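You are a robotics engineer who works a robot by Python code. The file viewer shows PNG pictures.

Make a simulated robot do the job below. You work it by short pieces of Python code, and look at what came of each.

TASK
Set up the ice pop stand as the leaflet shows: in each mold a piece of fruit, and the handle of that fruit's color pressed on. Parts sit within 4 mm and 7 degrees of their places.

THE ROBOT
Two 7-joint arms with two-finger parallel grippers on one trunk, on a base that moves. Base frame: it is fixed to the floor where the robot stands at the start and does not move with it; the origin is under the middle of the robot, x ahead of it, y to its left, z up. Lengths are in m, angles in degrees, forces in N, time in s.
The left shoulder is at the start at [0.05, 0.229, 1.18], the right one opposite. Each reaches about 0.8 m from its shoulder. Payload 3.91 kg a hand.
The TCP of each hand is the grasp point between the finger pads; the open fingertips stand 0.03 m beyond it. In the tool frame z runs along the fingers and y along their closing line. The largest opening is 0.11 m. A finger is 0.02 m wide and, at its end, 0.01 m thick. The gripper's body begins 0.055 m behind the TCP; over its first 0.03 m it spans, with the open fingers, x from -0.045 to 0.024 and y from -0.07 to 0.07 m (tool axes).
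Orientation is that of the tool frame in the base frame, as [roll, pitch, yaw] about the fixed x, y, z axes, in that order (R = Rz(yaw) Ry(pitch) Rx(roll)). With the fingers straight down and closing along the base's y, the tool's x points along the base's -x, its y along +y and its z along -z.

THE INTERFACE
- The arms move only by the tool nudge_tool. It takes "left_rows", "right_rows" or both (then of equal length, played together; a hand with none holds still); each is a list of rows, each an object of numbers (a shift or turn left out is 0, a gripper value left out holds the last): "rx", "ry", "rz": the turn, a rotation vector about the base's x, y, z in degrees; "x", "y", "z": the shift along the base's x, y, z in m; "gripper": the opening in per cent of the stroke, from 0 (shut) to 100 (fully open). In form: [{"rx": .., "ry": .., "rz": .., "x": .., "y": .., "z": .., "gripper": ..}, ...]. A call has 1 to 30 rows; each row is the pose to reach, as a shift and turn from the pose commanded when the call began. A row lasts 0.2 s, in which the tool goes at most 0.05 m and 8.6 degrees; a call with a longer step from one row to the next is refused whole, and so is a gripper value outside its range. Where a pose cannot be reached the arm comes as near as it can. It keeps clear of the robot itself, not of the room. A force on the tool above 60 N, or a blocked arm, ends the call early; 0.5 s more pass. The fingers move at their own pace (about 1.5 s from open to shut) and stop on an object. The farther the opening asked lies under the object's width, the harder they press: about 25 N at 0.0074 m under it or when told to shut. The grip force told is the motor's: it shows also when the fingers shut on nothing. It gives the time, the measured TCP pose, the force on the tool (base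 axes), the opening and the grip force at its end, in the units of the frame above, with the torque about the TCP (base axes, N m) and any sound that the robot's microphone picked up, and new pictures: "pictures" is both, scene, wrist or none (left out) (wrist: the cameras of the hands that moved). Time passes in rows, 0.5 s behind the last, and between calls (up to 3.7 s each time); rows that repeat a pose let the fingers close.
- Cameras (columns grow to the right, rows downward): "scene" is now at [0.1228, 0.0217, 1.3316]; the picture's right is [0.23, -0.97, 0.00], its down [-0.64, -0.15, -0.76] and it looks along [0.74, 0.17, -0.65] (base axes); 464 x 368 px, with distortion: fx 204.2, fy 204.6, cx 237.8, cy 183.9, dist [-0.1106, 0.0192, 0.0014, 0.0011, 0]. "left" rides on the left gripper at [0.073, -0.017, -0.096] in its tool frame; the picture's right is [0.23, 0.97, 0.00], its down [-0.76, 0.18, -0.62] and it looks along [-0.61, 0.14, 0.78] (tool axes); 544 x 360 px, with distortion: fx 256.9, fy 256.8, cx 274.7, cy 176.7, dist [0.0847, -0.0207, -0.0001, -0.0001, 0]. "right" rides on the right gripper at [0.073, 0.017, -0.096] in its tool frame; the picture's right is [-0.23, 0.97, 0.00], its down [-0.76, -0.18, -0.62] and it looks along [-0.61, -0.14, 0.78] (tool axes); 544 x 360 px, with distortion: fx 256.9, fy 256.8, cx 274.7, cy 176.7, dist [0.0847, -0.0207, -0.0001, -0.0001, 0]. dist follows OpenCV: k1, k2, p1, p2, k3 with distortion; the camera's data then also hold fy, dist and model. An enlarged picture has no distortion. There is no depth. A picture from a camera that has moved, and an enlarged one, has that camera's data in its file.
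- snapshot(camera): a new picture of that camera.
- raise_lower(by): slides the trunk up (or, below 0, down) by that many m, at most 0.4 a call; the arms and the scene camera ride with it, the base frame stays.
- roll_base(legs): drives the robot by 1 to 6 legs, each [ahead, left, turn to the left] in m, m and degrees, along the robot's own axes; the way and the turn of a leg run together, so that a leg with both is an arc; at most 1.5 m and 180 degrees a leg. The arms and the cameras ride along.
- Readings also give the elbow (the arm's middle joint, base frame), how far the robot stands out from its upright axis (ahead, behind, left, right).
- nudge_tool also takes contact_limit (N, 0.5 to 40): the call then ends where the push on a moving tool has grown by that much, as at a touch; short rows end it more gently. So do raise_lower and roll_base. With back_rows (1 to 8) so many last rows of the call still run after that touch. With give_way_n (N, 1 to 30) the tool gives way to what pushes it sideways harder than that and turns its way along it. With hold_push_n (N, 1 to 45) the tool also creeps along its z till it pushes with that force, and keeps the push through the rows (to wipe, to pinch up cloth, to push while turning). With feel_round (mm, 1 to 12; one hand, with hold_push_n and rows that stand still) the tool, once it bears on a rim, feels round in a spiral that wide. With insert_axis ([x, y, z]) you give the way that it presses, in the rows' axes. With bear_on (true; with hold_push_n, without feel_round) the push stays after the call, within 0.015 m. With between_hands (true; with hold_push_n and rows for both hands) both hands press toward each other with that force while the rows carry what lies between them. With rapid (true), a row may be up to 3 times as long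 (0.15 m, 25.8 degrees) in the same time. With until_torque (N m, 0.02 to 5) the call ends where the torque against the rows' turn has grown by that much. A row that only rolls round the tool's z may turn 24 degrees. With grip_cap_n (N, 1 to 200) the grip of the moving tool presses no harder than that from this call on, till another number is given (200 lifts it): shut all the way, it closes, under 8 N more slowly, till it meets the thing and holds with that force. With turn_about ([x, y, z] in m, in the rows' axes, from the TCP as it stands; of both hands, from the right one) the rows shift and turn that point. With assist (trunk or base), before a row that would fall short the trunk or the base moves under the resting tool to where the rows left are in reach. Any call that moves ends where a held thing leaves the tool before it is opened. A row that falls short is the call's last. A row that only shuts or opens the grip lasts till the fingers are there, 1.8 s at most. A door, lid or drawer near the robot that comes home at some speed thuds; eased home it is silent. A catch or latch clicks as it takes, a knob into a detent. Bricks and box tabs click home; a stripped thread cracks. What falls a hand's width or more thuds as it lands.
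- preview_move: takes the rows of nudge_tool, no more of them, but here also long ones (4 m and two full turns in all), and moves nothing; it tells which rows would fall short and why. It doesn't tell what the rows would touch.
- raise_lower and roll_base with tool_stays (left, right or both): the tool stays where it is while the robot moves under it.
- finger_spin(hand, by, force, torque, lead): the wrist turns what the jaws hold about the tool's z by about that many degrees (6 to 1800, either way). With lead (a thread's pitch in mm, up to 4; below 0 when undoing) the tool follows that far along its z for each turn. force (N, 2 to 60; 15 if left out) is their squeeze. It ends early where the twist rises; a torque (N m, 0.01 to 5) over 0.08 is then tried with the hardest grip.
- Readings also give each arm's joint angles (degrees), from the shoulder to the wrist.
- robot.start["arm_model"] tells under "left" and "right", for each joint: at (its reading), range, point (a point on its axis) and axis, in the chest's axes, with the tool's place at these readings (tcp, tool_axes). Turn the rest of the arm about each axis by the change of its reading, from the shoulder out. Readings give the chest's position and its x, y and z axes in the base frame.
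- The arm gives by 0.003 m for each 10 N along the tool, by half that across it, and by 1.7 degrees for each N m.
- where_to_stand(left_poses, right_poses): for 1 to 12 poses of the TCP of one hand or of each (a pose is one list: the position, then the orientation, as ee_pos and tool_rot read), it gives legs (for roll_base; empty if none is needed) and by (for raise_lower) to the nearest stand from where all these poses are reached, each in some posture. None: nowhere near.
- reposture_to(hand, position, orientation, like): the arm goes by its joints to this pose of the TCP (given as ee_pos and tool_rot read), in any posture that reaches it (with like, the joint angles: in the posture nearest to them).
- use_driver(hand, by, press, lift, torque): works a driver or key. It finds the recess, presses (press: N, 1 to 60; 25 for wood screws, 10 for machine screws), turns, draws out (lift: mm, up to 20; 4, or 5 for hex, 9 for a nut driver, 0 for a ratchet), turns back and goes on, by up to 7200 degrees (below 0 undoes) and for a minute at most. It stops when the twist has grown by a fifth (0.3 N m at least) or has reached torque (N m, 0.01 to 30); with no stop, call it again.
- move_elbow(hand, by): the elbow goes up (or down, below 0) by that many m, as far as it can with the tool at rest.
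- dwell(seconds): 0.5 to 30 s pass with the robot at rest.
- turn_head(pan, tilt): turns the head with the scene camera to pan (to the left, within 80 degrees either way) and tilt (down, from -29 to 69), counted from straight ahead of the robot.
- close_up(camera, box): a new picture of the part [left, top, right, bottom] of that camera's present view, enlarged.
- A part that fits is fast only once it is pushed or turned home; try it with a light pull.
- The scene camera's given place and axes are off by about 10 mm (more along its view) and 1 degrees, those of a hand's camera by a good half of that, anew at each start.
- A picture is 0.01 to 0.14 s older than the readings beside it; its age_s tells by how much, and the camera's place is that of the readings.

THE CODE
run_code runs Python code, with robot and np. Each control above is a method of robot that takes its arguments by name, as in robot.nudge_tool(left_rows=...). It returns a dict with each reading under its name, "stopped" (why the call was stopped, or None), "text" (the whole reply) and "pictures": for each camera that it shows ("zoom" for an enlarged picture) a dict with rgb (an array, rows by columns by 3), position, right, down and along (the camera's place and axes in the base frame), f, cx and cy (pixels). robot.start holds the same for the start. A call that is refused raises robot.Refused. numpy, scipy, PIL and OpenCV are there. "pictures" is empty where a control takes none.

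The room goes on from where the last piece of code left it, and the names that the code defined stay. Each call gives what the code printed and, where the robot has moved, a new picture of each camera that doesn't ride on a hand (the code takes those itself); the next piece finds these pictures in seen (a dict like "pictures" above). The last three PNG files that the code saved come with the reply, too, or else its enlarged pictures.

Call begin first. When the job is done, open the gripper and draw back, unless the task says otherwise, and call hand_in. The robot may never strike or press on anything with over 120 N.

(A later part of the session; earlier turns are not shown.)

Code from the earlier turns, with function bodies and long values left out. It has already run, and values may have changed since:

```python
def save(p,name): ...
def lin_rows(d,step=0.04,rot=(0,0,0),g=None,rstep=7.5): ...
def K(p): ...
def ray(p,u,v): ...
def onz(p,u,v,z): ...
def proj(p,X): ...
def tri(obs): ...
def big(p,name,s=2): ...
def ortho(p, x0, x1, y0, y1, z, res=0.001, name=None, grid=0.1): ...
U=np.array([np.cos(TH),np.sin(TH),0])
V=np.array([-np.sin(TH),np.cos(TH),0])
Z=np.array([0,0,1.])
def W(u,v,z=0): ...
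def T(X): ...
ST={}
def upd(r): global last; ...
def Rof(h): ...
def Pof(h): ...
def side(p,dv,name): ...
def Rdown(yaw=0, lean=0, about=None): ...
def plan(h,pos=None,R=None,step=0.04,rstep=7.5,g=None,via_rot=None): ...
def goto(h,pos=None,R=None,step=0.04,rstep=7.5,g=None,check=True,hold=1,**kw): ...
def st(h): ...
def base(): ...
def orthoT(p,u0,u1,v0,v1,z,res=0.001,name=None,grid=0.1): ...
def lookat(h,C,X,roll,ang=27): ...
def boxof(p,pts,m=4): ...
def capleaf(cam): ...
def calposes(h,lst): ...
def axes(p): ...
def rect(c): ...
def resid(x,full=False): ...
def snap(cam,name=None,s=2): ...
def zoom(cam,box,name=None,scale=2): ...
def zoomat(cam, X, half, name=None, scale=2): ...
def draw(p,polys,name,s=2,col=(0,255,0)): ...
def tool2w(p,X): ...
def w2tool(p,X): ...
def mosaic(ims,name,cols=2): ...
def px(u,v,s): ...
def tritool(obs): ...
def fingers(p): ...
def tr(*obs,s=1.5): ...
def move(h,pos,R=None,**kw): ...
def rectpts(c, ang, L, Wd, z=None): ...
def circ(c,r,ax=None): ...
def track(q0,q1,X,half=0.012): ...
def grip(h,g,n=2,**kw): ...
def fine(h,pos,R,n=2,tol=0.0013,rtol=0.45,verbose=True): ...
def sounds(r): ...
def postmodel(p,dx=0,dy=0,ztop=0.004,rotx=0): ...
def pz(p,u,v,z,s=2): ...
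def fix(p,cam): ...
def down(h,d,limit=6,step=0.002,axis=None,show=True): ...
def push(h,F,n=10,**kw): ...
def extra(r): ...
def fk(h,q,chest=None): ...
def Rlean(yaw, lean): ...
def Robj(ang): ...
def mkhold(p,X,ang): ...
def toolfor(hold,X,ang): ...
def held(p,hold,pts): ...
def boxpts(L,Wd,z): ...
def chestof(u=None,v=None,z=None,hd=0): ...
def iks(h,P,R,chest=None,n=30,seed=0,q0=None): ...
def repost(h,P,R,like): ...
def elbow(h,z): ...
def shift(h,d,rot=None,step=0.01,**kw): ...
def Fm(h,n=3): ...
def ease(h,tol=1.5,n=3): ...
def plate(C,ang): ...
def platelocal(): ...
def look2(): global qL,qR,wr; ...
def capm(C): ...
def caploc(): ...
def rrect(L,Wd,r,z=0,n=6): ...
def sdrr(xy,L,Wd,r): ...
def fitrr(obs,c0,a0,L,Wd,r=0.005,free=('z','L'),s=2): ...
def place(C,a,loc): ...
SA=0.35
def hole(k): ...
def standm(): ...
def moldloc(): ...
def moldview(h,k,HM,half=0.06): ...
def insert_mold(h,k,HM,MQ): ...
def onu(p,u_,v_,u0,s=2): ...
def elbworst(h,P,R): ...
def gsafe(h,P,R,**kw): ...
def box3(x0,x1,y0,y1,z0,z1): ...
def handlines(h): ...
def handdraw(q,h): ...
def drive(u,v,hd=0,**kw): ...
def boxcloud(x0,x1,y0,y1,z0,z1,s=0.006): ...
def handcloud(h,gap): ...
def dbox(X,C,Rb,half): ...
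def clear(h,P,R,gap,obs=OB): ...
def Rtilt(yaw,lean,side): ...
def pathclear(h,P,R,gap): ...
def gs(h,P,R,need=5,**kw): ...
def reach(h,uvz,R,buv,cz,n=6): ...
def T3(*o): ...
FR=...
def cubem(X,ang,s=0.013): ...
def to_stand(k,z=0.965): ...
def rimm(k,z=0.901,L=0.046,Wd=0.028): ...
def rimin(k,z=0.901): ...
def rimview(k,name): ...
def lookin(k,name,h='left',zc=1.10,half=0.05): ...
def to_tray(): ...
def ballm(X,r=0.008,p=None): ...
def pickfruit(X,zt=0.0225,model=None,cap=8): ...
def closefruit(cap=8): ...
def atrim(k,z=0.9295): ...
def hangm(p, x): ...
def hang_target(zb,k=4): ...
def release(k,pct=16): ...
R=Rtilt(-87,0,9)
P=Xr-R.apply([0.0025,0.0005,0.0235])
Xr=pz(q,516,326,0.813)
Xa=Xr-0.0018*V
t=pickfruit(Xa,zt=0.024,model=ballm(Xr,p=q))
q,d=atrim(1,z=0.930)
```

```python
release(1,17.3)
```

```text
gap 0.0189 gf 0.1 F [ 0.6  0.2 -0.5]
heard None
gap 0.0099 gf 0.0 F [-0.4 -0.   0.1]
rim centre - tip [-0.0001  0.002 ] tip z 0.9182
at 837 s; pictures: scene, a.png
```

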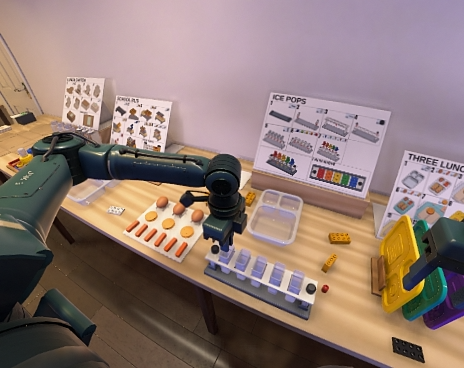

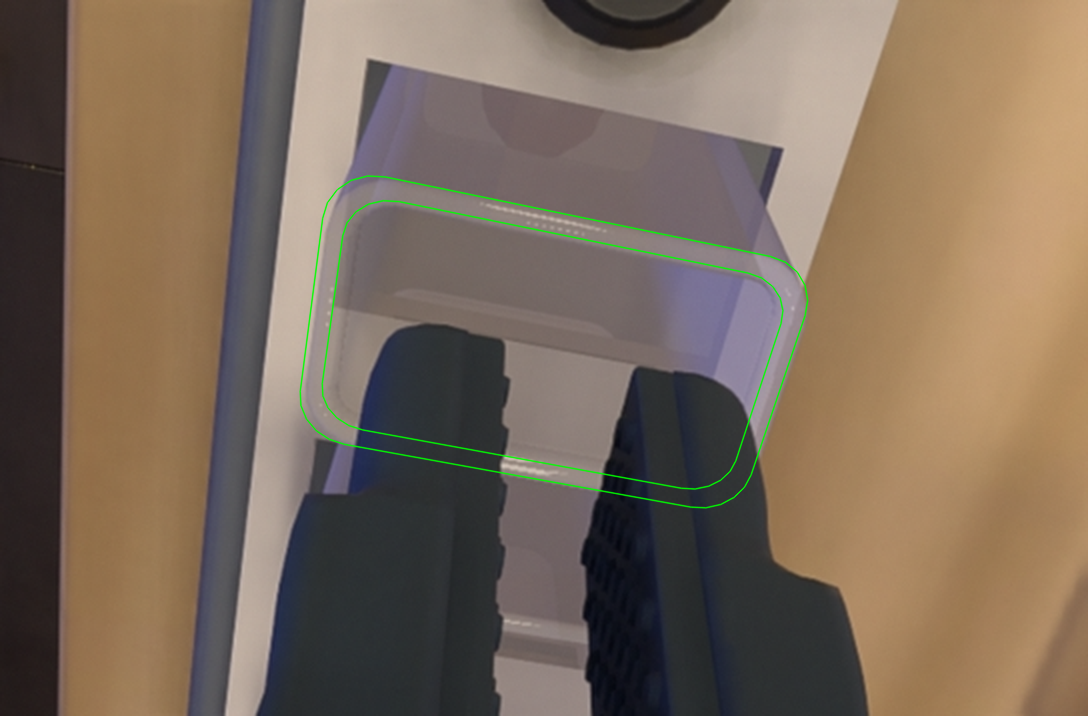

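```python
shift('left',np.array([0,0,0.035]))
ims=[]
for k in (1,4,5):
    q=lookin(k,'t.png',half=0.035); ims.append(q)
from PIL import Image
im=np.hstack([q['rgb'] for q in ims]); Image.fromarray(im).save('a.png')
goto('left',W(0.66,0.46,1.10),Rdown(-45))
upd(robot.turn_head(pan=8,tilt=30))
p=zoomat('scene',W(1.08,0.27,0.97),0.20,'b.png')
```

```text
[0.672 0.346 0.986]
[0.673 0.208 0.986]
err [ 0.0012  0.0034 -0.0007]
[0.673 0.162 0.986]
at 845 s; pictures: scene, t.png, a.png, b.png
```

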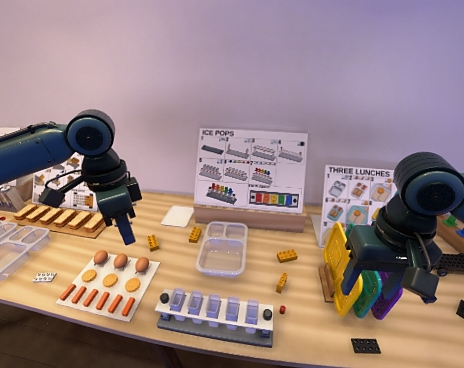

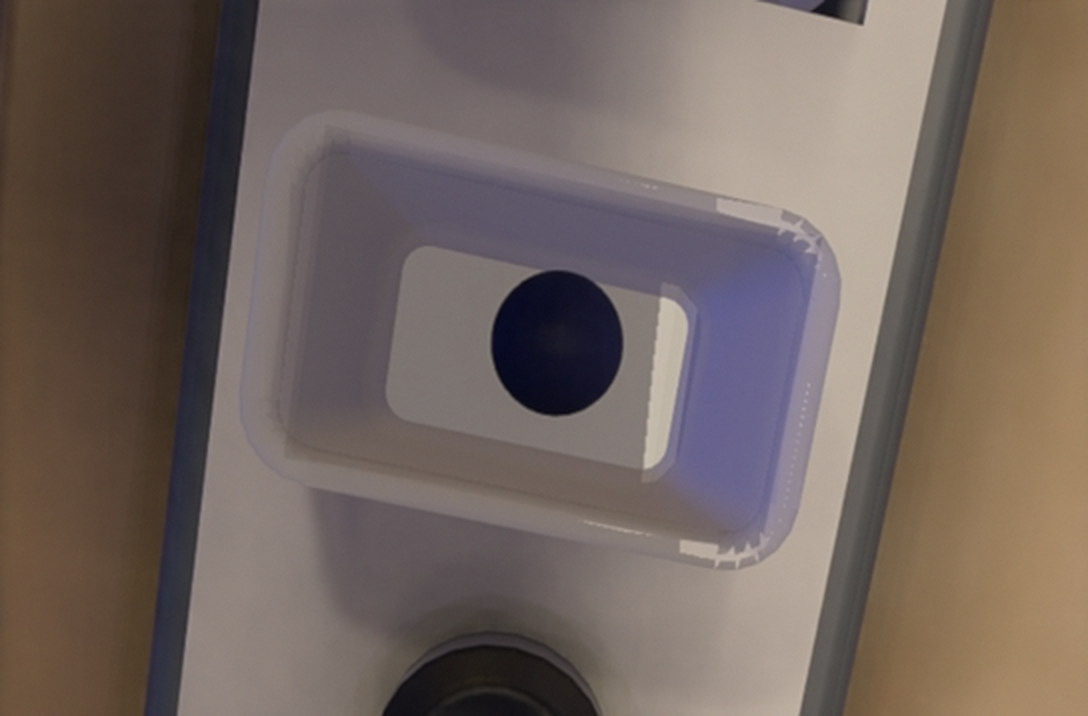

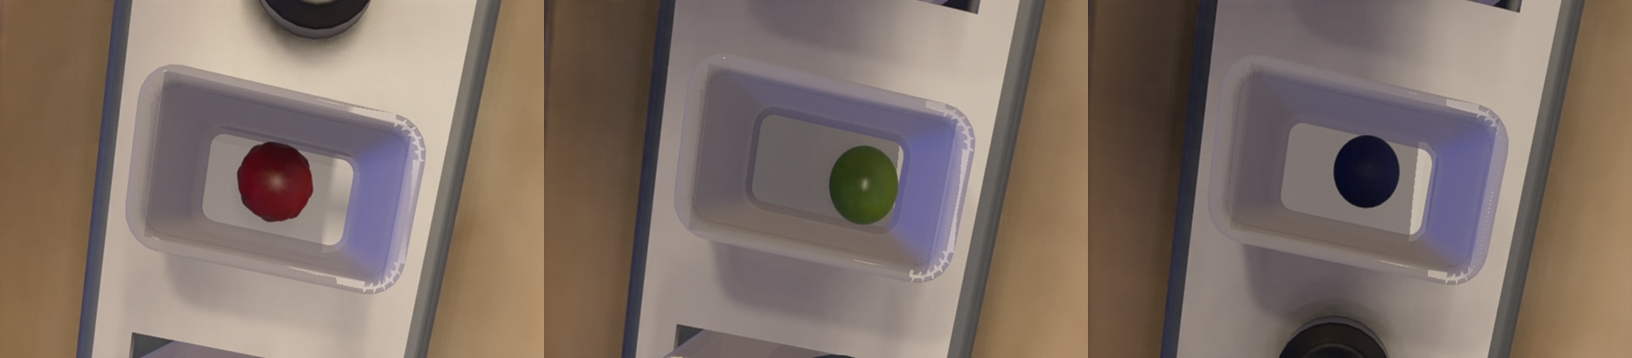

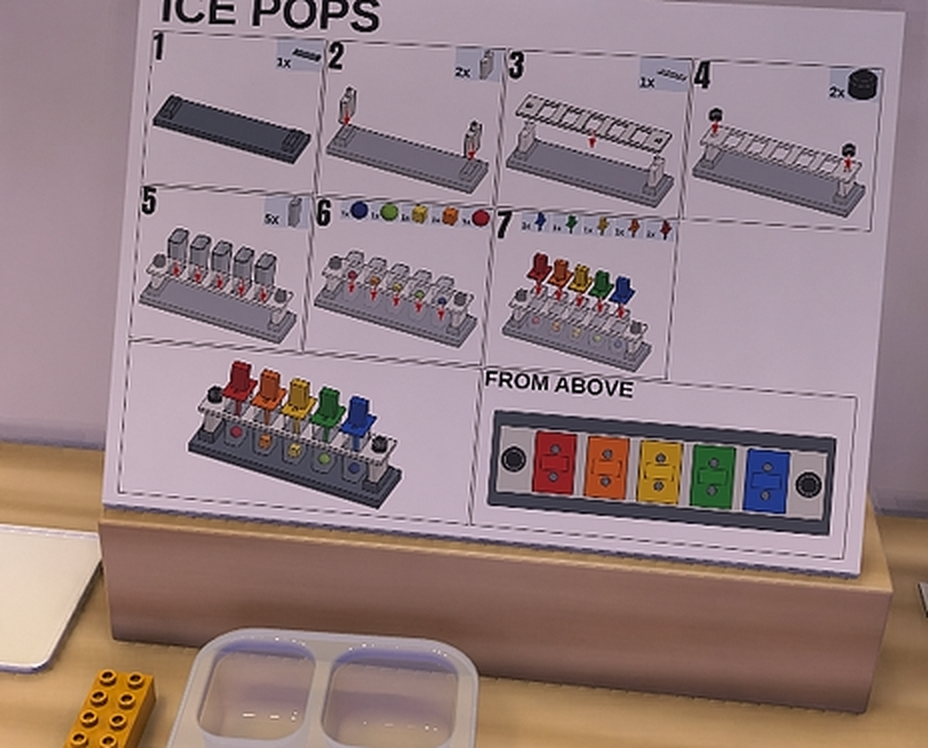

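```python
R=Rlean(-90+SA,-18)
Xm=hole(4).copy(); Xm[2]=0.901
P=Xm-R.apply([0,0,0.014])
goto('left',W(0.66,0.30,1.03),Rdown(-90))
grip('left',57)
move('left',P+np.array([0,0,0.035]),R)
move('left',P+np.array([0,0,0.018]),R)
down('left',0.018,limit=2)
q=zoomat('left',hole(4)-np.array([0,0,0.0]),0.045)
Xc=hole(4).copy(); Xc[2]=0.826
draw(q,[rimm(4)]+ballm(Xc,p=q),'a.png')
print(w2tool(q,Xm)); st('left')
```

```text
gap 0.0631 gf 0.0 F [-0.8  0.1 -0.4]
err [ 0.0047 -0.0031 -0.0031]
down: None [0.6542 0.2438 0.9166] F [ 0.   0.  -0.4] M [-0.01 -0.01  0.01] []
[-0.0018  0.0012  0.0162]
left uvz [0.6542 0.2438 0.9166] z [-0.003  0.306 -0.952] y [ 1.     0.004 -0.002] F [ 0.   0.  -0.4] gap 0.0631 gf 0.0 q [84.2, 13.5, -105.0, 99.2, 80.9, -92.7, -1.9] elb [0.627 0.471 1.179]
at 853 s; pictures: scene, a.png
```

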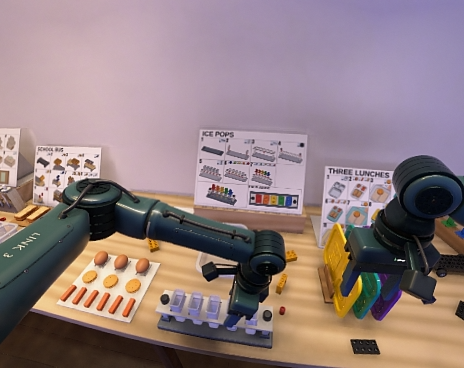

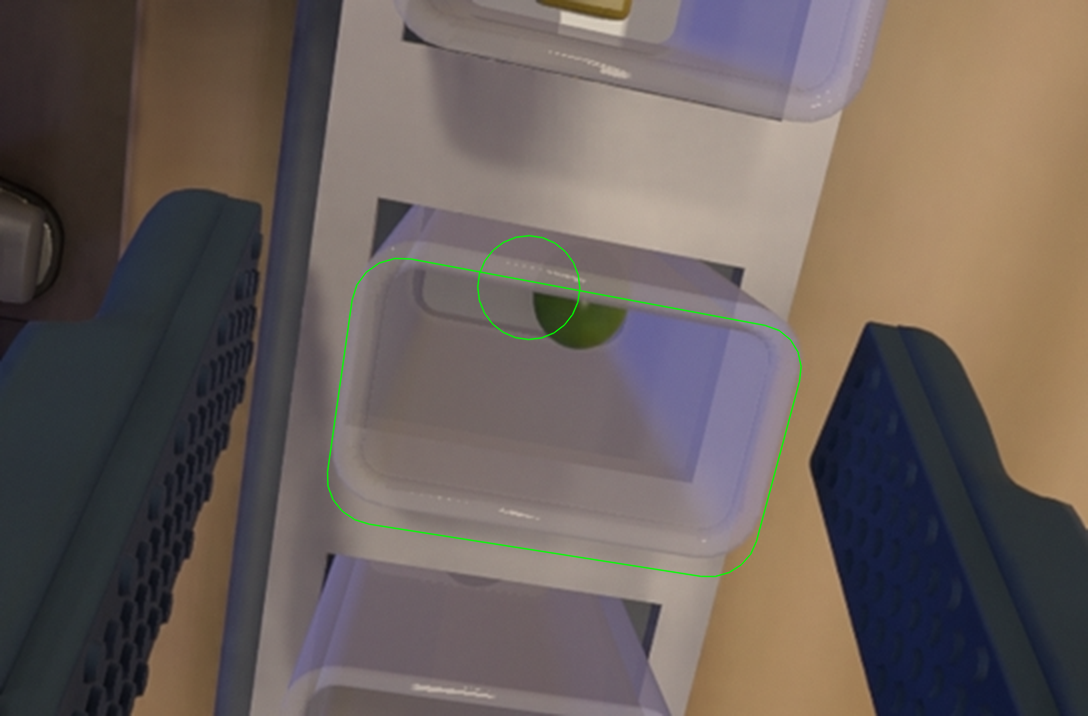

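```python
import cv2
def greenpos(name=None):
    q=zoomat('left',hole(4),0.035)
    im=q['rgb'].astype(int)
    m=((im[...,1]-im[...,2]>18)&(im[...,1]-im[...,0]>2)).astype(np.uint8)
    n,lab,stt,cen=cv2.connectedComponentsWithStats(m)
    i=1+np.argmax(stt[1:,4]); x,y,w,h,_=stt[i]
    X=pz(q,2*(x+w/2),2*(y+h-w/2*1.03),0.826)
    if name: draw(q,ballm(X,p=q)+ballm(Xc,p=q),name)
    d=T(X)-T(hole(4)); print('ball',np.round(d[:2],4),w,h)
    return d
def pulse(th,n=2):
    piv=hole(4)-Pof('left')
    rv=-th*V
    rows=[dict(rx=rv[0]*f,ry=rv[1]*f,rz=0) for f in [0.5]+[1]*n+[0.5,0,0]]
    r=robot.nudge_tool(left_rows=rows,turn_about=list(map(float,piv)),contact_limit=4); upd(r)
    print('stop',r['stopped'],r['left_ft_force'])
shift('left',0.001*U)
grip('left',0,grip_cap_n=8)
greenpos()
shift('left',np.array([0,0,0.0025]))
greenpos()
pulse(2)
greenpos('a.png')
```

```text
gap 0.0456 gf 6.9 F [-0.2  0.4 -0.5]
ball [ 0.0088 -0.0008] 57 36
ball [ 0.0098 -0.0028] 58 37
stop None [-0.4, -0.8, -0.6]
ball [ 0.0113 -0.0022] 59 37
at 857 s; pictures: scene, a.png
```

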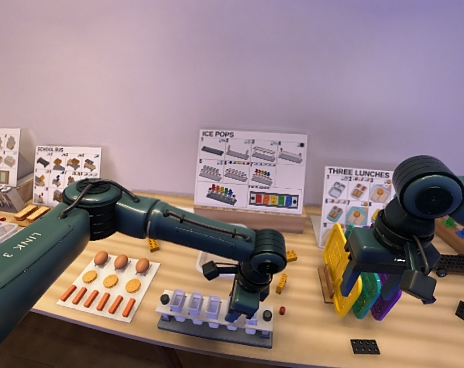

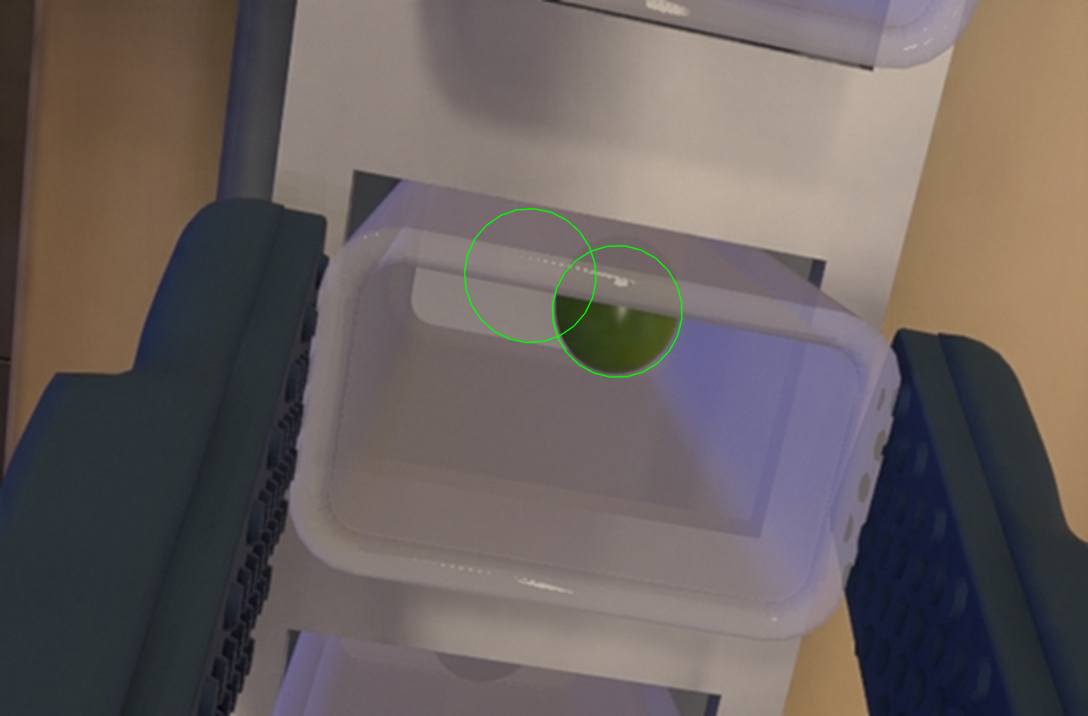

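```python
st('left')
pulse(3.5)
greenpos('a.png');st('left')
```

```text
left uvz [0.6562 0.2427 0.9184] z [ 0.002  0.304 -0.953] y [1.    0.004 0.003] F [-0.5 -0.7 -0.6] gap 0.0456 gf 7.2 q [84.3, 13.4, -104.7, 99.1, 80.9, -92.9, -2.0] elb [0.625 0.473 1.178]
stop None [-1.1, -0.6, 0.4]
ball [ 0.0101 -0.0013] 59 37
left uvz [0.6576 0.2437 0.9199] z [ 0.005  0.302 -0.953] y [1.    0.003 0.007] F [-1.2 -0.5  0.4] gap 0.0456 gf 7.3 q [84.3, 13.7, -104.5, 99.4, 80.7, -92.9, -1.9] elb [0.624 0.474 1.18 ]
at 859 s; pictures: scene, a.png
```

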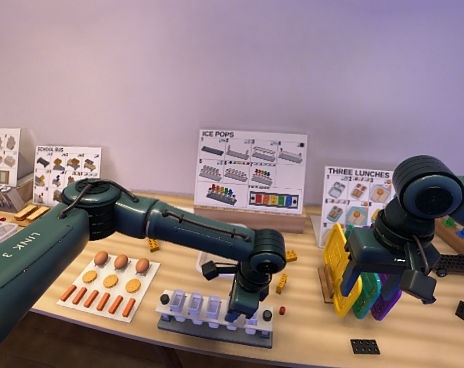

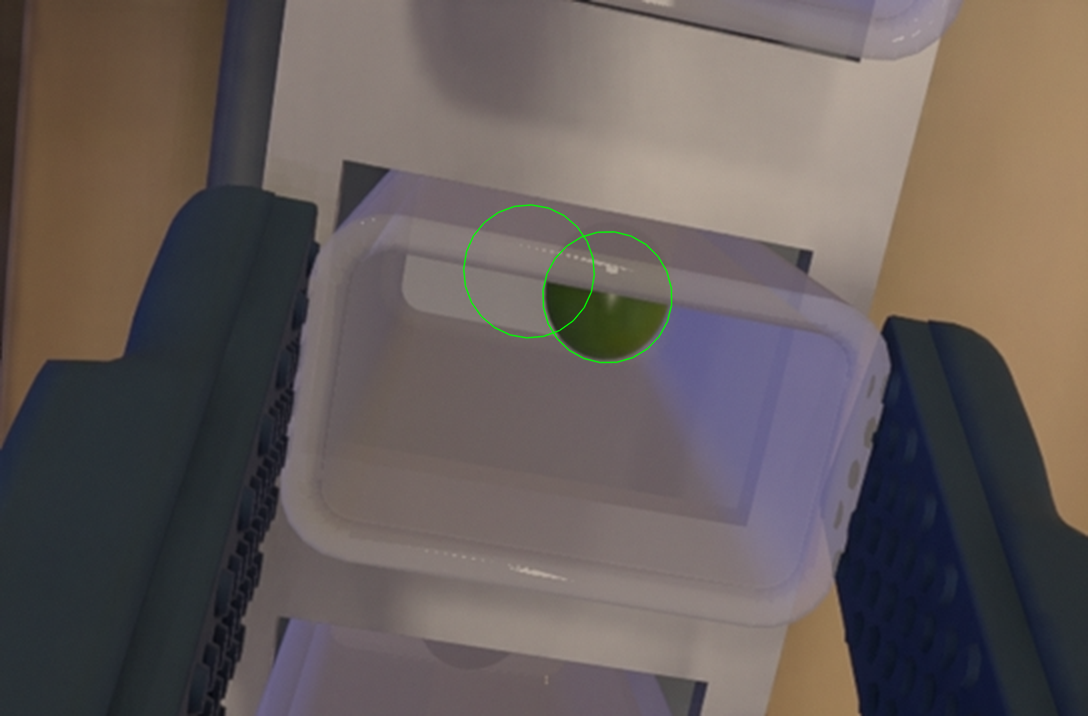

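```python
shift('left',-0.0013*U+0.0005*Z)
d0=greenpos(); st('left')
for th in (5,6.5):
    pulse(th)
    d=greenpos('a.png');st('left')
    if d[0]<d0[0]-0.003: break
```

```text
ball [ 0.0082 -0.0016] 59 37
left uvz [0.6541 0.2425 0.9195] z [ 0.005  0.302 -0.953] y [1.    0.003 0.007] F [-0.2  0.3  0.1] gap 0.0456 gf 7.4 q [84.3, 13.6, -104.5, 99.7, 80.8, -93.1, -1.6] elb [0.624 0.474 1.18 ]
stop None [0.3, -0.3, -0.5]
ball [ 0.0091 -0.002 ] 58 36
left uvz [0.6538 0.2423 0.9193] z [ 0.001  0.302 -0.953] y [1.    0.006 0.003] F [ 0.3 -0.3 -0.5] gap 0.0456 gf 6.8 q [84.1, 13.6, -104.3, 99.6, 80.8, -93.2, -1.7] elb [0.623 0.475 1.178]
stop None [-0.5, 0.3, -0.4]
ball [-0.0085  0.0004] 62 35
left uvz [0.6544 0.2421 0.9199] z [-0.002  0.304 -0.953] y [ 1.     0.005 -0.   ] F [-0.5  0.4 -0.4] gap 0.0459 gf 0.5 q [85.3, 13.4, -104.8, 99.6, 82.1, -92.9, -1.8] elb [0.625 0.47  1.184]
at 863 s; pictures: scene, a.png
```

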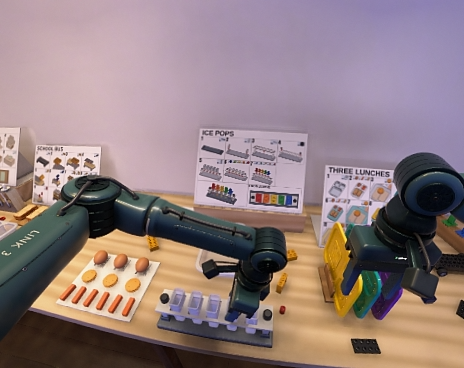

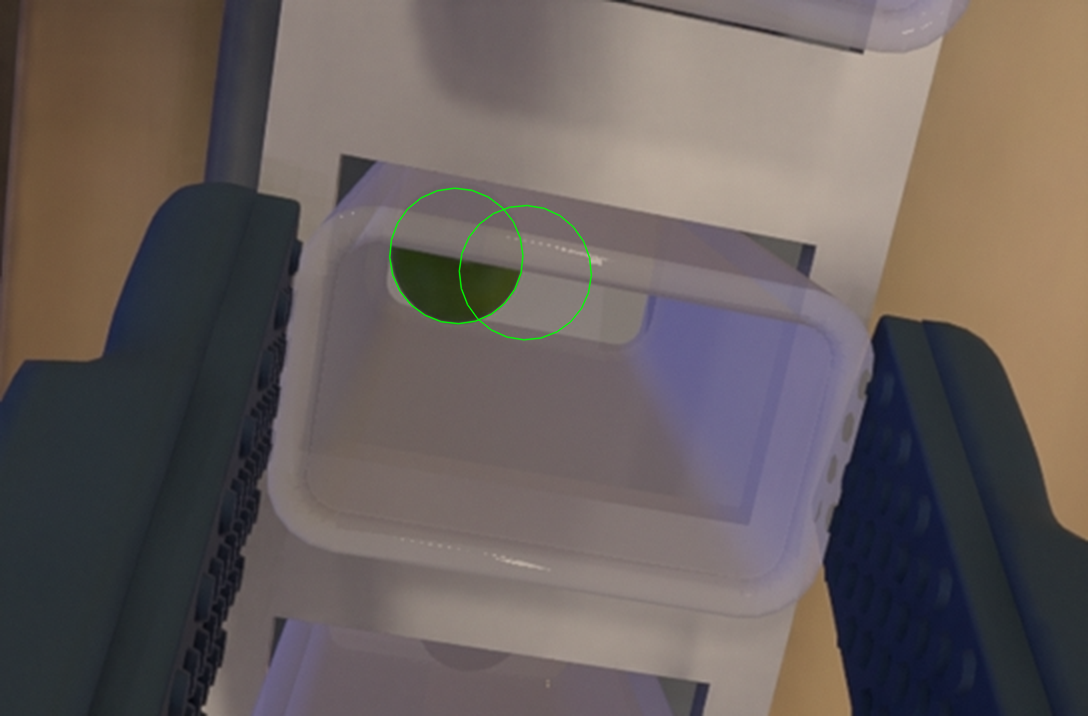

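```python
grip('left',0,grip_cap_n=8)
for th in (4.6,5.0,5.3,5.6,5.9,6.2):
    pulse(-th,n=1)
    d=greenpos('a.png');st('left')
    if d[0]>-0.0055: break
```

```text
gap 0.0455 gf 6.4 F [-1.2 -0.1 -0.3]
stop stopped in row 4 (left hand): the force on the tool changed by as much as was asked; the commanded pose now lies on the row's line, as far along as the tool got [-0.2, 0.4, 2.6]
ball [-0.0103 -0.001 ] 61 36
left uvz [0.6577 0.2424 0.9209] z [-0.046  0.312 -0.949] y [ 0.999  0.005 -0.046] F [-0.1  0.4  2.6] gap 0.0455 gf 6.2 q [84.8, 12.9, -104.1, 96.6, 84.3, -93.8, -4.9] elb [0.626 0.472 1.178]
stop None [-1.3, 0.2, 1.9]
ball [-0.0082 -0.0016] 61 35
left uvz [0.6572 0.2432 0.9197] z [-0.038  0.306 -0.951] y [ 0.999  0.005 -0.038] F [-1.3  0.4  1.9] gap 0.0456 gf 6.6 q [84.6, 13.3, -104.1, 97.4, 83.7, -93.5, -4.3] elb [0.624 0.471 1.176]
stop stopped in row 3 (left hand): the force on the tool changed by as much as was asked; the commanded pose now lies on the row's line, as far along as the tool got [-0.6, -0.4, -0.5]
ball [-0.0069 -0.0008] 60 35
left uvz [0.6617 0.2429 0.9198] z [-0.077  0.306 -0.949] y [ 0.997  0.009 -0.078] F [-0.6 -0.3 -0.5] gap 0.0456 gf 6.7 q [84.2, 12.9, -103.4, 94.9, 85.4, -94.2, -6.7] elb [0.626 0.468 1.173]
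stop stopped in row 4 (left hand): the force on the tool changed by as much as was asked; the commanded pose now lies on the row's line, as far along as the tool got [0.1, -0.7, 3.3]
ball [ 0.0085 -0.0012] 59 36
left uvz [0.6661 0.243  0.9192] z [-0.142  0.307 -0.941] y [ 0.989  0.012 -0.146] F [ 0.  -0.7  3.3] gap 0.0456 gf 6.7 q [83.5, 12.4, -102.4, 91.1, 88.2, -95.6, -10.6] elb [0.624 0.465 1.172]
at 868 s; pictures: scene, a.png
```

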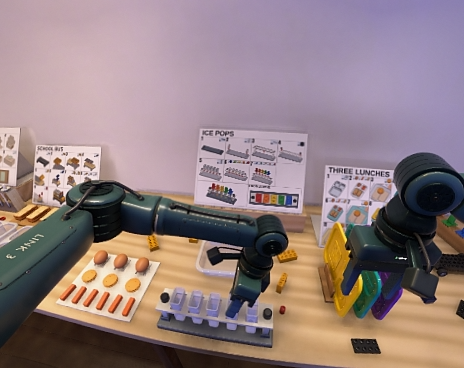

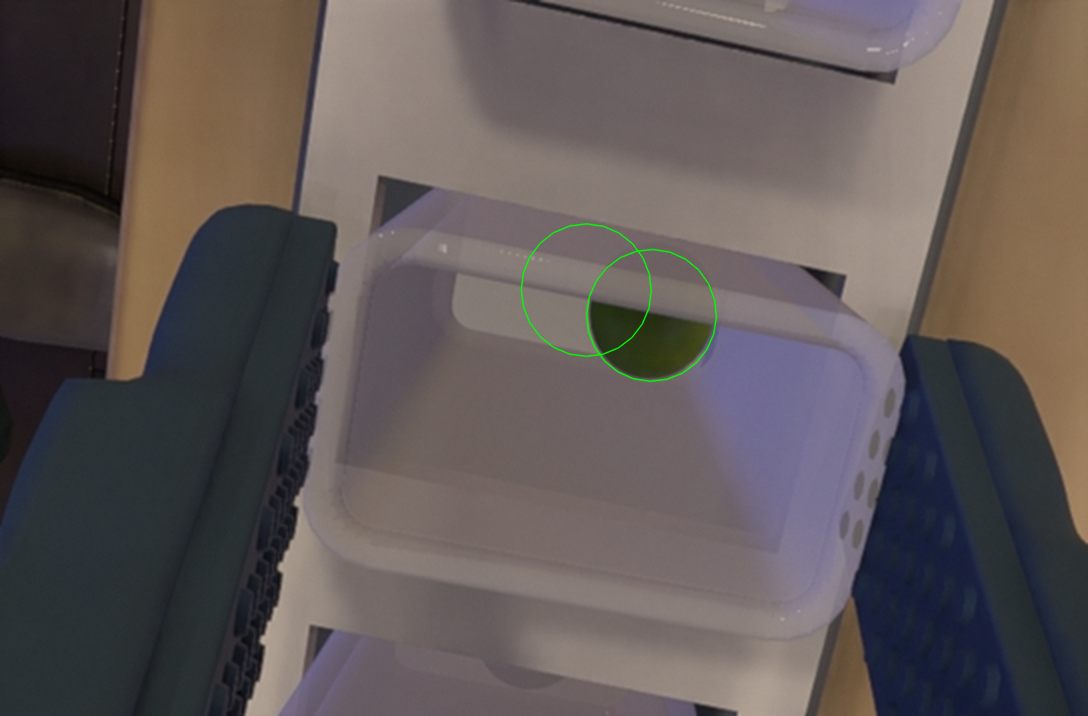

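```python
grip('left',60)
R=Rlean(-90+SA,-18)
P=Xm-R.apply([0,0,0.014])
goto('left',P+np.array([0,0,0.002]),R,step=0.003,rstep=2)
fine('left',P+np.array([0,0,0.002]),R)
st('left')
q=zoomat('left',hole(4),0.05)
draw(q,[rimm(4),rimm(3),rimm(5)]+[np.array(a) for a in standm()],'a.png')
z2=zoomat('scene',hole(3),0.14)
draw(z2,[np.array(a) for a in standm()]+[rimm(k) for k in range(1,6)],'b.png')
greenpos()
```

```text
gap 0.0655 gf 0.1 F [ 0.2 -0.2  0. ]
 fine [1.7 1.2 0.7] [-0.1  -0.19  0.19]
 fine [ 0.2  0.6 -0.4] [-0.1  -0.29  0.16]
left uvz [0.6554 0.2428 0.9167] z [-0.006  0.311 -0.951] y [ 1.     0.003 -0.005] F [ 0.7 -0.1 -0.2] gap 0.0655 gf 0.1 q [84.3, 13.3, -104.4, 98.9, 81.4, -93.6, -2.2] elb [0.625 0.472 1.173]
ball [ 0.0062 -0.001 ] 58 34
at 871 s; pictures: scene, a.png, b.png
```

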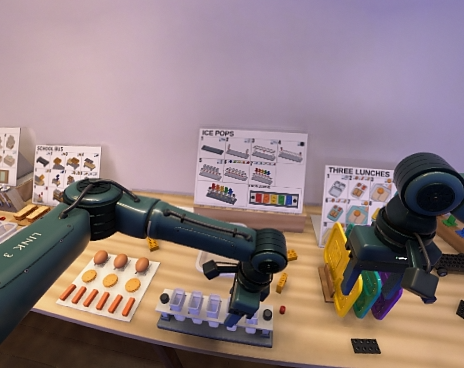

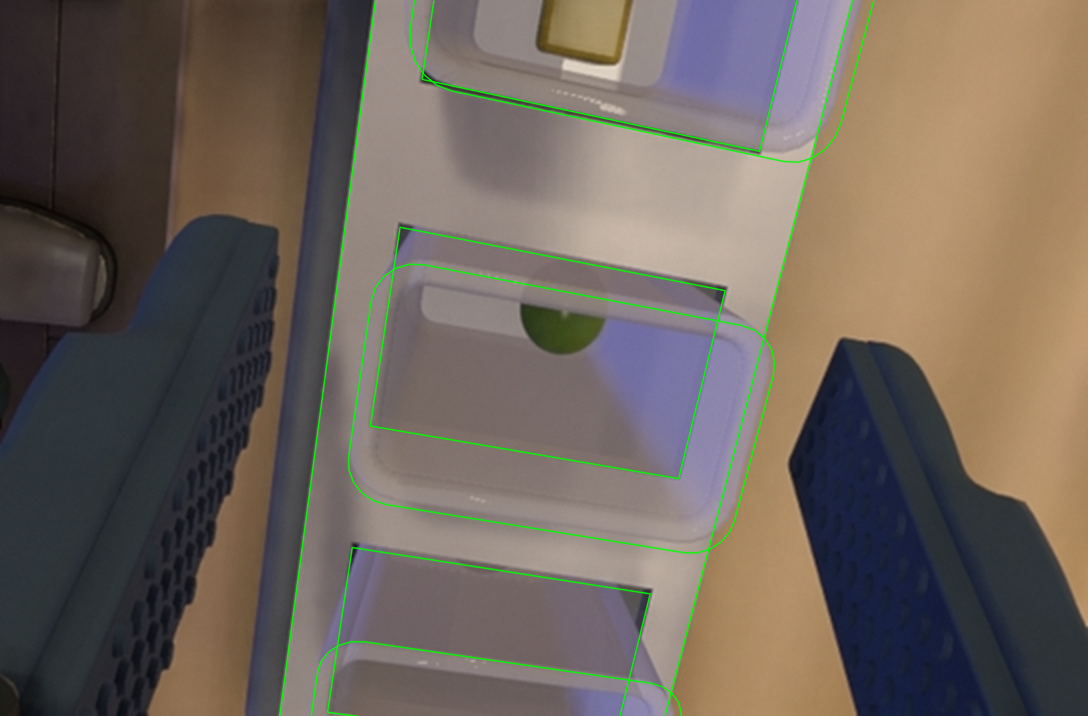

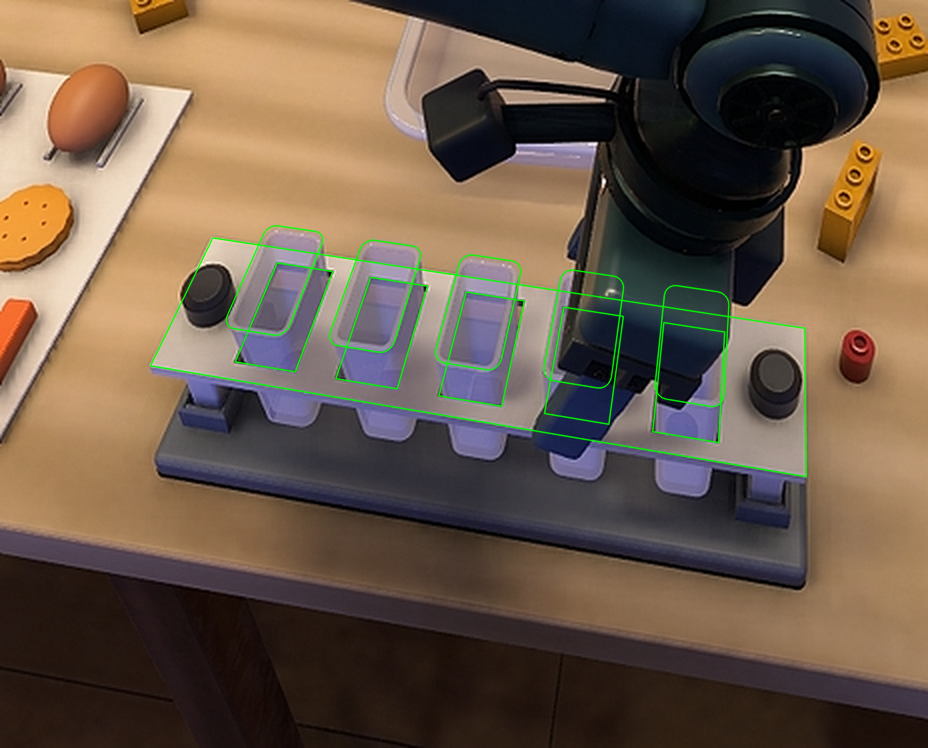

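```python
def greeny(name=None):
    q=zoomat('left',hole(4),0.035)
    im=q['rgb'].astype(int)
    m=((im[...,1]-im[...,2]>12)&(im[...,1]-im[...,0]>1)).astype(np.uint8)
    n,lab,stt,cen=cv2.connectedComponentsWithStats(m)
    i=1+np.argmax(stt[1:,4]); x,y,w,h,_=stt[i]
    X=pz(q,2*(x+w/2),2*(y+h-w/2*1.03),0.830)
    if name: draw(q,ballm(X,p=q),name)
    return w2tool(q,X)[1]
def pulse(th,n=1):
    piv=hole(4)-Pof('left')
    rv=-th*V
    rows=[dict(rx=rv[0]*f,ry=rv[1]*f,rz=0) for f in [0.5]+[1]*n+[0.5,0,0]]
    r=robot.nudge_tool(left_rows=rows,turn_about=list(map(float,piv)),contact_limit=4); upd(r)
    return r['stopped']
grip('left',0,grip_cap_n=10)
shift('left',np.array([0,0,0.0045]))
y0=greeny(); st('left'); print(y0)
th=5.2; yp=y0
for i in range(14):
    s=pulse(th); y=greeny('a.png'); print(round(th,2),round((y-y0)*1000,1),s,ST['left_ft_force'],ST['left_grasp_force'])
    if s or y-y0<-0.0055: break
    if abs(y-yp)<0.001: th+=0.25
    yp=y
st('left')
```

```text
gap 0.0456 gf 9.7 F [ 0.7 -0.1  0.4]
left uvz [0.6551 0.2426 0.921 ] z [ 0.001  0.312 -0.95 ] y [1.    0.008 0.003] F [-0.6 -0.9 -1.4] gap 0.0456 gf 10.0 q [84.7, 13.4, -104.1, 99.5, 81.4, -94.0, -1.7] elb [0.622 0.472 1.176]
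0.006722503093233506
5.2 -16.4 None [0.4, 0.8, -0.5] 9.2
left uvz [0.6554 0.244  0.9223] z [-0.003  0.304 -0.953] y [ 1.     0.006 -0.002] F [ 0.5  0.7 -0.5] gap 0.0456 gf 9.2 q [84.6, 13.7, -103.6, 99.7, 81.6, -94.1, -2.0] elb [0.624 0.477 1.176]
at 875 s; pictures: scene, a.png
```

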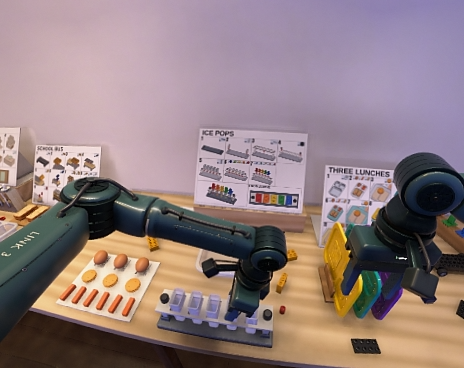

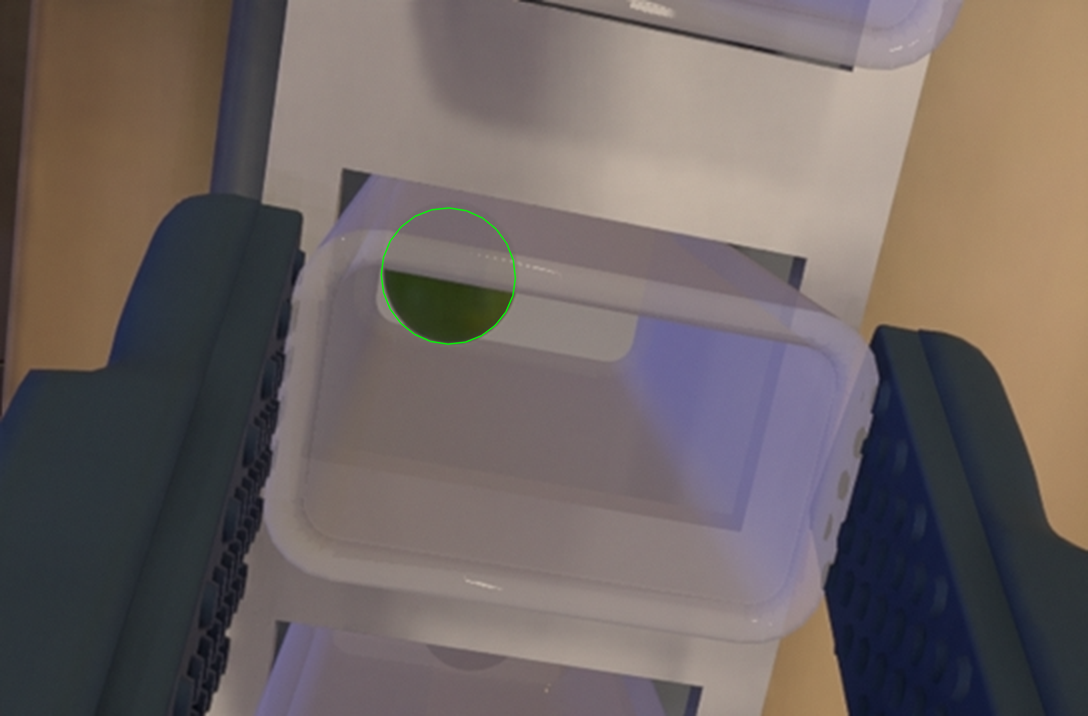

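```python
yc=y0-0.0082
def pulse2(th):
    piv=hole(4)-Pof('left')
    rv=-th*V
    rows=[dict(rx=rv[0]*f,ry=rv[1]*f,rz=0) for f in [0.5,1,0.3,0,0]]
    r=robot.nudge_tool(left_rows=rows,turn_about=list(map(float,piv)),contact_limit=4); upd(r)
    return r['stopped']
th=3.4; y=yp=greeny()
for i in range(14):
    s=pulse2(th*np.sign(y-yc)); y=greeny('a.png'); print(round(th,2),round((y-yc)*1000,1),s,ST['left_ft_force'],ST['left_grasp_force'],np.round(T(Pof('left')),4))
    if s or abs(y-yc)<0.0028 or abs(y-yp)>0.01: break
    if abs(y-yp)<0.001: th+=0.2
    yp=y
st('left')
```

```text
3.4 -8.1 None [-0.6, -0.4, 0.4] 9.4 [0.6536 0.2423 0.9229]
3.6 -7.9 None [-0.1, 0.5, -0.1] 9.2 [0.6565 0.2427 0.9207]
3.8 -7.9 None [0.0, -0.8, -0.9] 10.1 [0.6542 0.244  0.9227]
4.0 -7.5 None [0.9, -0.6, 0.0] 9.3 [0.6555 0.2434 0.9229]
4.2 -7.1 None [0.3, -0.7, 0.2] 9.6 [0.6555 0.2431 0.923 ]
4.4 -5.9 None [-0.2, -0.6, 0.2] 9.8 [0.6555 0.2444 0.9215]
4.4 -6.0 None [0.1, 0.7, -0.7] 9.5 [0.6555 0.2427 0.9223]
4.6 -5.2 None [0.2, 0.2, 0.2] 9.3 [0.6545 0.2414 0.9219]
4.8 -4.9 None [0.9, -0.1, -0.2] 9.3 [0.6545 0.2425 0.9238]
5.0 -4.3 None [-0.5, 0.1, 0.0] 9.7 [0.6545 0.2428 0.924 ]
5.2 -3.7 None [-0.5, -0.9, -0.7] 9.9 [0.6552 0.2439 0.9225]
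5.4 -3.5 None [-0.8, 0.0, 0.3] 9.6 [0.6539 0.243  0.9233]
5.6 -7.7 None [0.8, -0.2, -0.6] 9.5 [0.6544 0.2423 0.9204]
5.6 8.5 None [-0.4, 0.0, -0.3] 10.0 [0.6549 0.2429 0.9211]
left uvz [0.6549 0.2429 0.9211] z [-0.003  0.309 -0.951] y [ 1.     0.004 -0.002] F [-0.4  0.1 -0.3] gap 0.0456 gf 10.0 q [84.2, 13.3, -104.3, 99.1, 81.2, -93.5, -2.0] elb [0.625 0.471 1.178]
at 892 s; pictures: scene, a.png
```

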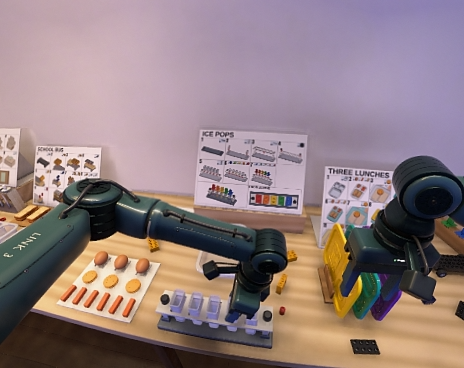

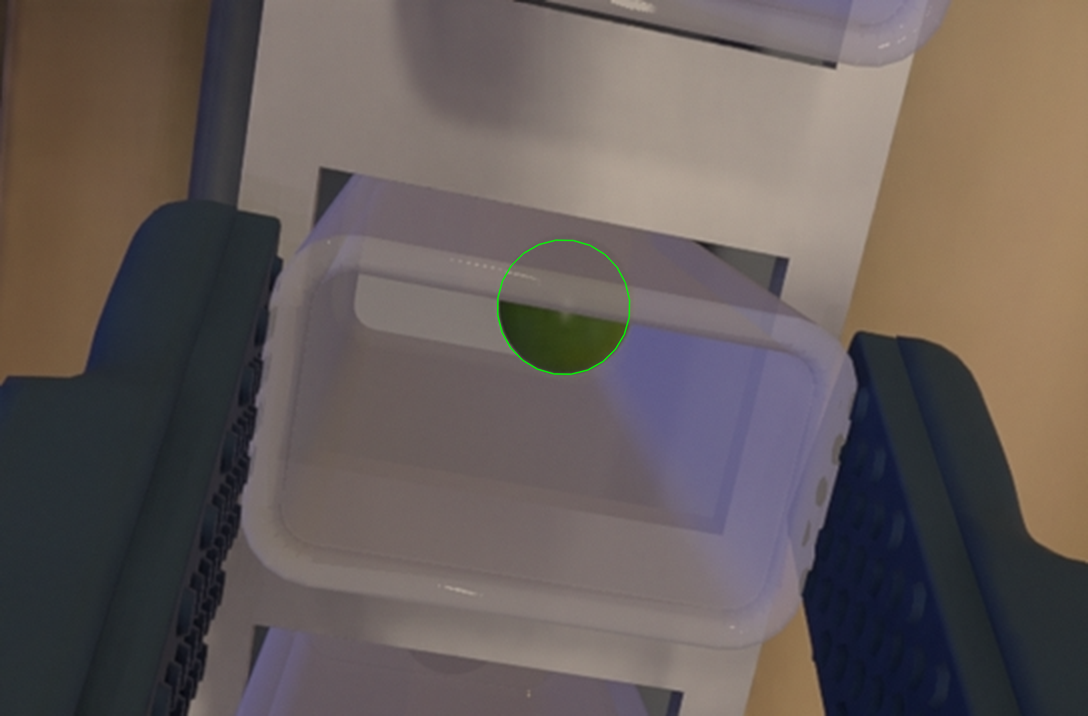

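```python
y=yp=greeny(); th=4.0; still=0
for i in range(24):
    s=pulse2(th*np.sign(y-yc)); y=greeny('a.png'); print(round(th,2),round((y-yc)*1000,1),s,ST['left_ft_force'])
    if s or abs(y-yc)<0.0012: break
    if abs(y-yp)>0.008: th-=0.3
    elif abs(y-yp)<0.00025:
        still+=1
        if still>=2 and th<4.6: th+=0.15; still=0
    yp=y
st('left')
```

```text
4.0 -6.8 None [0.8, -0.2, 0.5]
3.7 -6.7 None [0.0, 0.1, -0.6]
3.7 -6.7 None [-0.4, -0.6, -0.4]
3.85 8.6 None [-0.7, -0.4, -1.2]
3.55 -8.8 None [0.4, 0.0, -0.3]
3.25 -8.9 None [0.3, 0.5, -0.5]
3.25 -6.7 None [-0.2, -0.2, -0.4]
3.25 4.1 None [-0.3, 0.1, 0.2]
2.95 5.8 None [0.5, 1.0, -0.8]
2.95 6.0 None [-0.2, 0.1, -0.1]
3.1 6.4 None [1.1, -0.3, 0.5]
3.1 6.1 None [0.5, -0.2, -0.4]
3.1 5.8 None [-0.1, 0.0, -0.3]
3.1 5.8 None [0.7, 1.0, -0.2]
3.25 5.8 None [0.7, -0.6, -0.3]
3.25 5.9 None [-0.2, -0.4, 0.0]
3.4 6.0 None [-0.5, -1.3, -0.5]
3.4 5.7 None [0.3, 0.1, -0.4]
3.55 5.8 None [-0.1, -0.7, -0.4]
3.55 5.7 None [0.2, 0.8, 0.3]
3.7 6.1 None [-0.4, 0.1, -0.8]
3.7 5.9 None [-0.6, -0.2, -0.7]
3.7 7.0 None [0.1, -0.6, -0.1]
3.7 6.0 None [0.9, 0.1, -1.3]
left uvz [0.6559 0.2436 0.923 ] z [-0.003  0.307 -0.952] y [ 1.     0.006 -0.002] F [ 0.9 -0.  -1.3] gap 0.0456 gf 9.1 q [85.9, 13.1, -105.5, 99.2, 82.7, -92.4, -2.0] elb [0.623 0.475 1.185]
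at 923 s; pictures: scene, a.png
```

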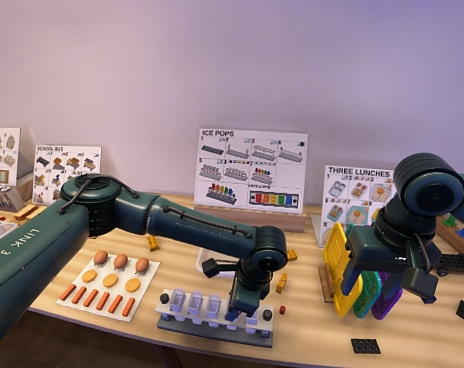

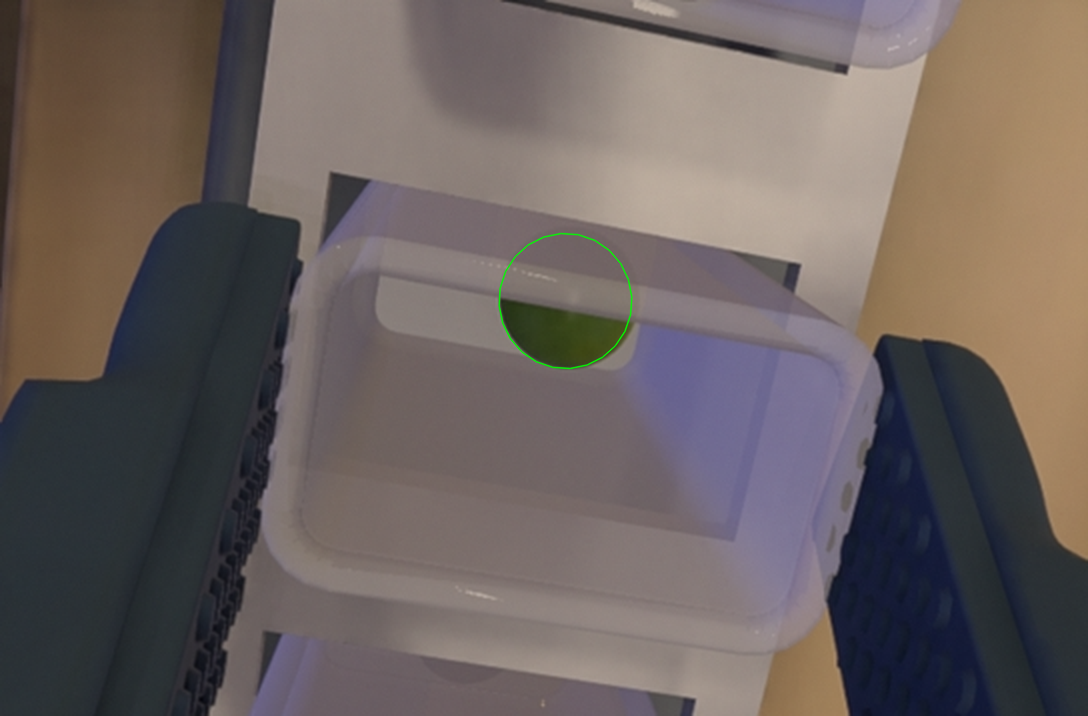

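```python
y=yp=greeny(); th=3.9; done=False
for i in range(40):
    s=pulse2(th*np.sign(y-yc)); y=greeny('a.png'); print(round(th,2),round((y-yc)*1000,1),s,end=' | ')
    if s: break
    if abs(y-yc)<0.0025:
        upd(robot.dwell(seconds=1.5)); y=greeny('a.png'); print('rest',round((y-yc)*1000,1))
        if abs(y-yc)<0.0025: done=True; break
    if abs(y-yp)>0.008: th=max(2.8,th-0.7)
    elif abs(y-yp)<0.0005: th=min(5.2,th+0.15)
    yp=y
print(done); st('left')
```

```text
3.9 5.6 None | 4.05 6.0 None | 4.2 5.9 None | 4.35 5.8 None | 4.5 5.9 None | 4.65 5.5 None | 4.8 6.2 None | 4.8 5.8 None | 4.95 5.6 None | 5.1 5.6 None | 5.2 5.9 None | 5.2 6.3 None | 5.2 5.6 None | 5.2 5.5 None | 5.2 6.1 None | 5.2 5.7 None | 5.2 5.5 None | 5.2 6.1 None | 5.2 5.6 None | 5.2 5.8 None | 5.2 6.0 None | 5.2 5.7 None | 5.2 5.8 None | 5.2 5.7 None | 5.2 6.2 None | 5.2 5.4 None | 5.2 5.6 None | 5.2 6.4 None | 5.2 5.7 None | 5.2 5.5 None | 5.2 5.7 None | 5.2 5.7 None | 5.2 5.6 None | 5.2 5.5 None | 5.2 5.5 None | 5.2 5.0 None | 5.2 5.5 None | 5.2 5.2 None | 5.2 5.6 None | 5.2 5.8 None | False
left uvz [0.6544 0.2424 0.9228] z [-0.001  0.306 -0.952] y [1.    0.008 0.002] F [ 0.2  0.7 -0.8] gap 0.0456 gf 9.7 q [85.3, 12.3, -108.1, 98.4, 81.8, -89.7, -1.3] elb [0.626 0.47  1.2  ]
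at 973 s; pictures: scene, a.png
```

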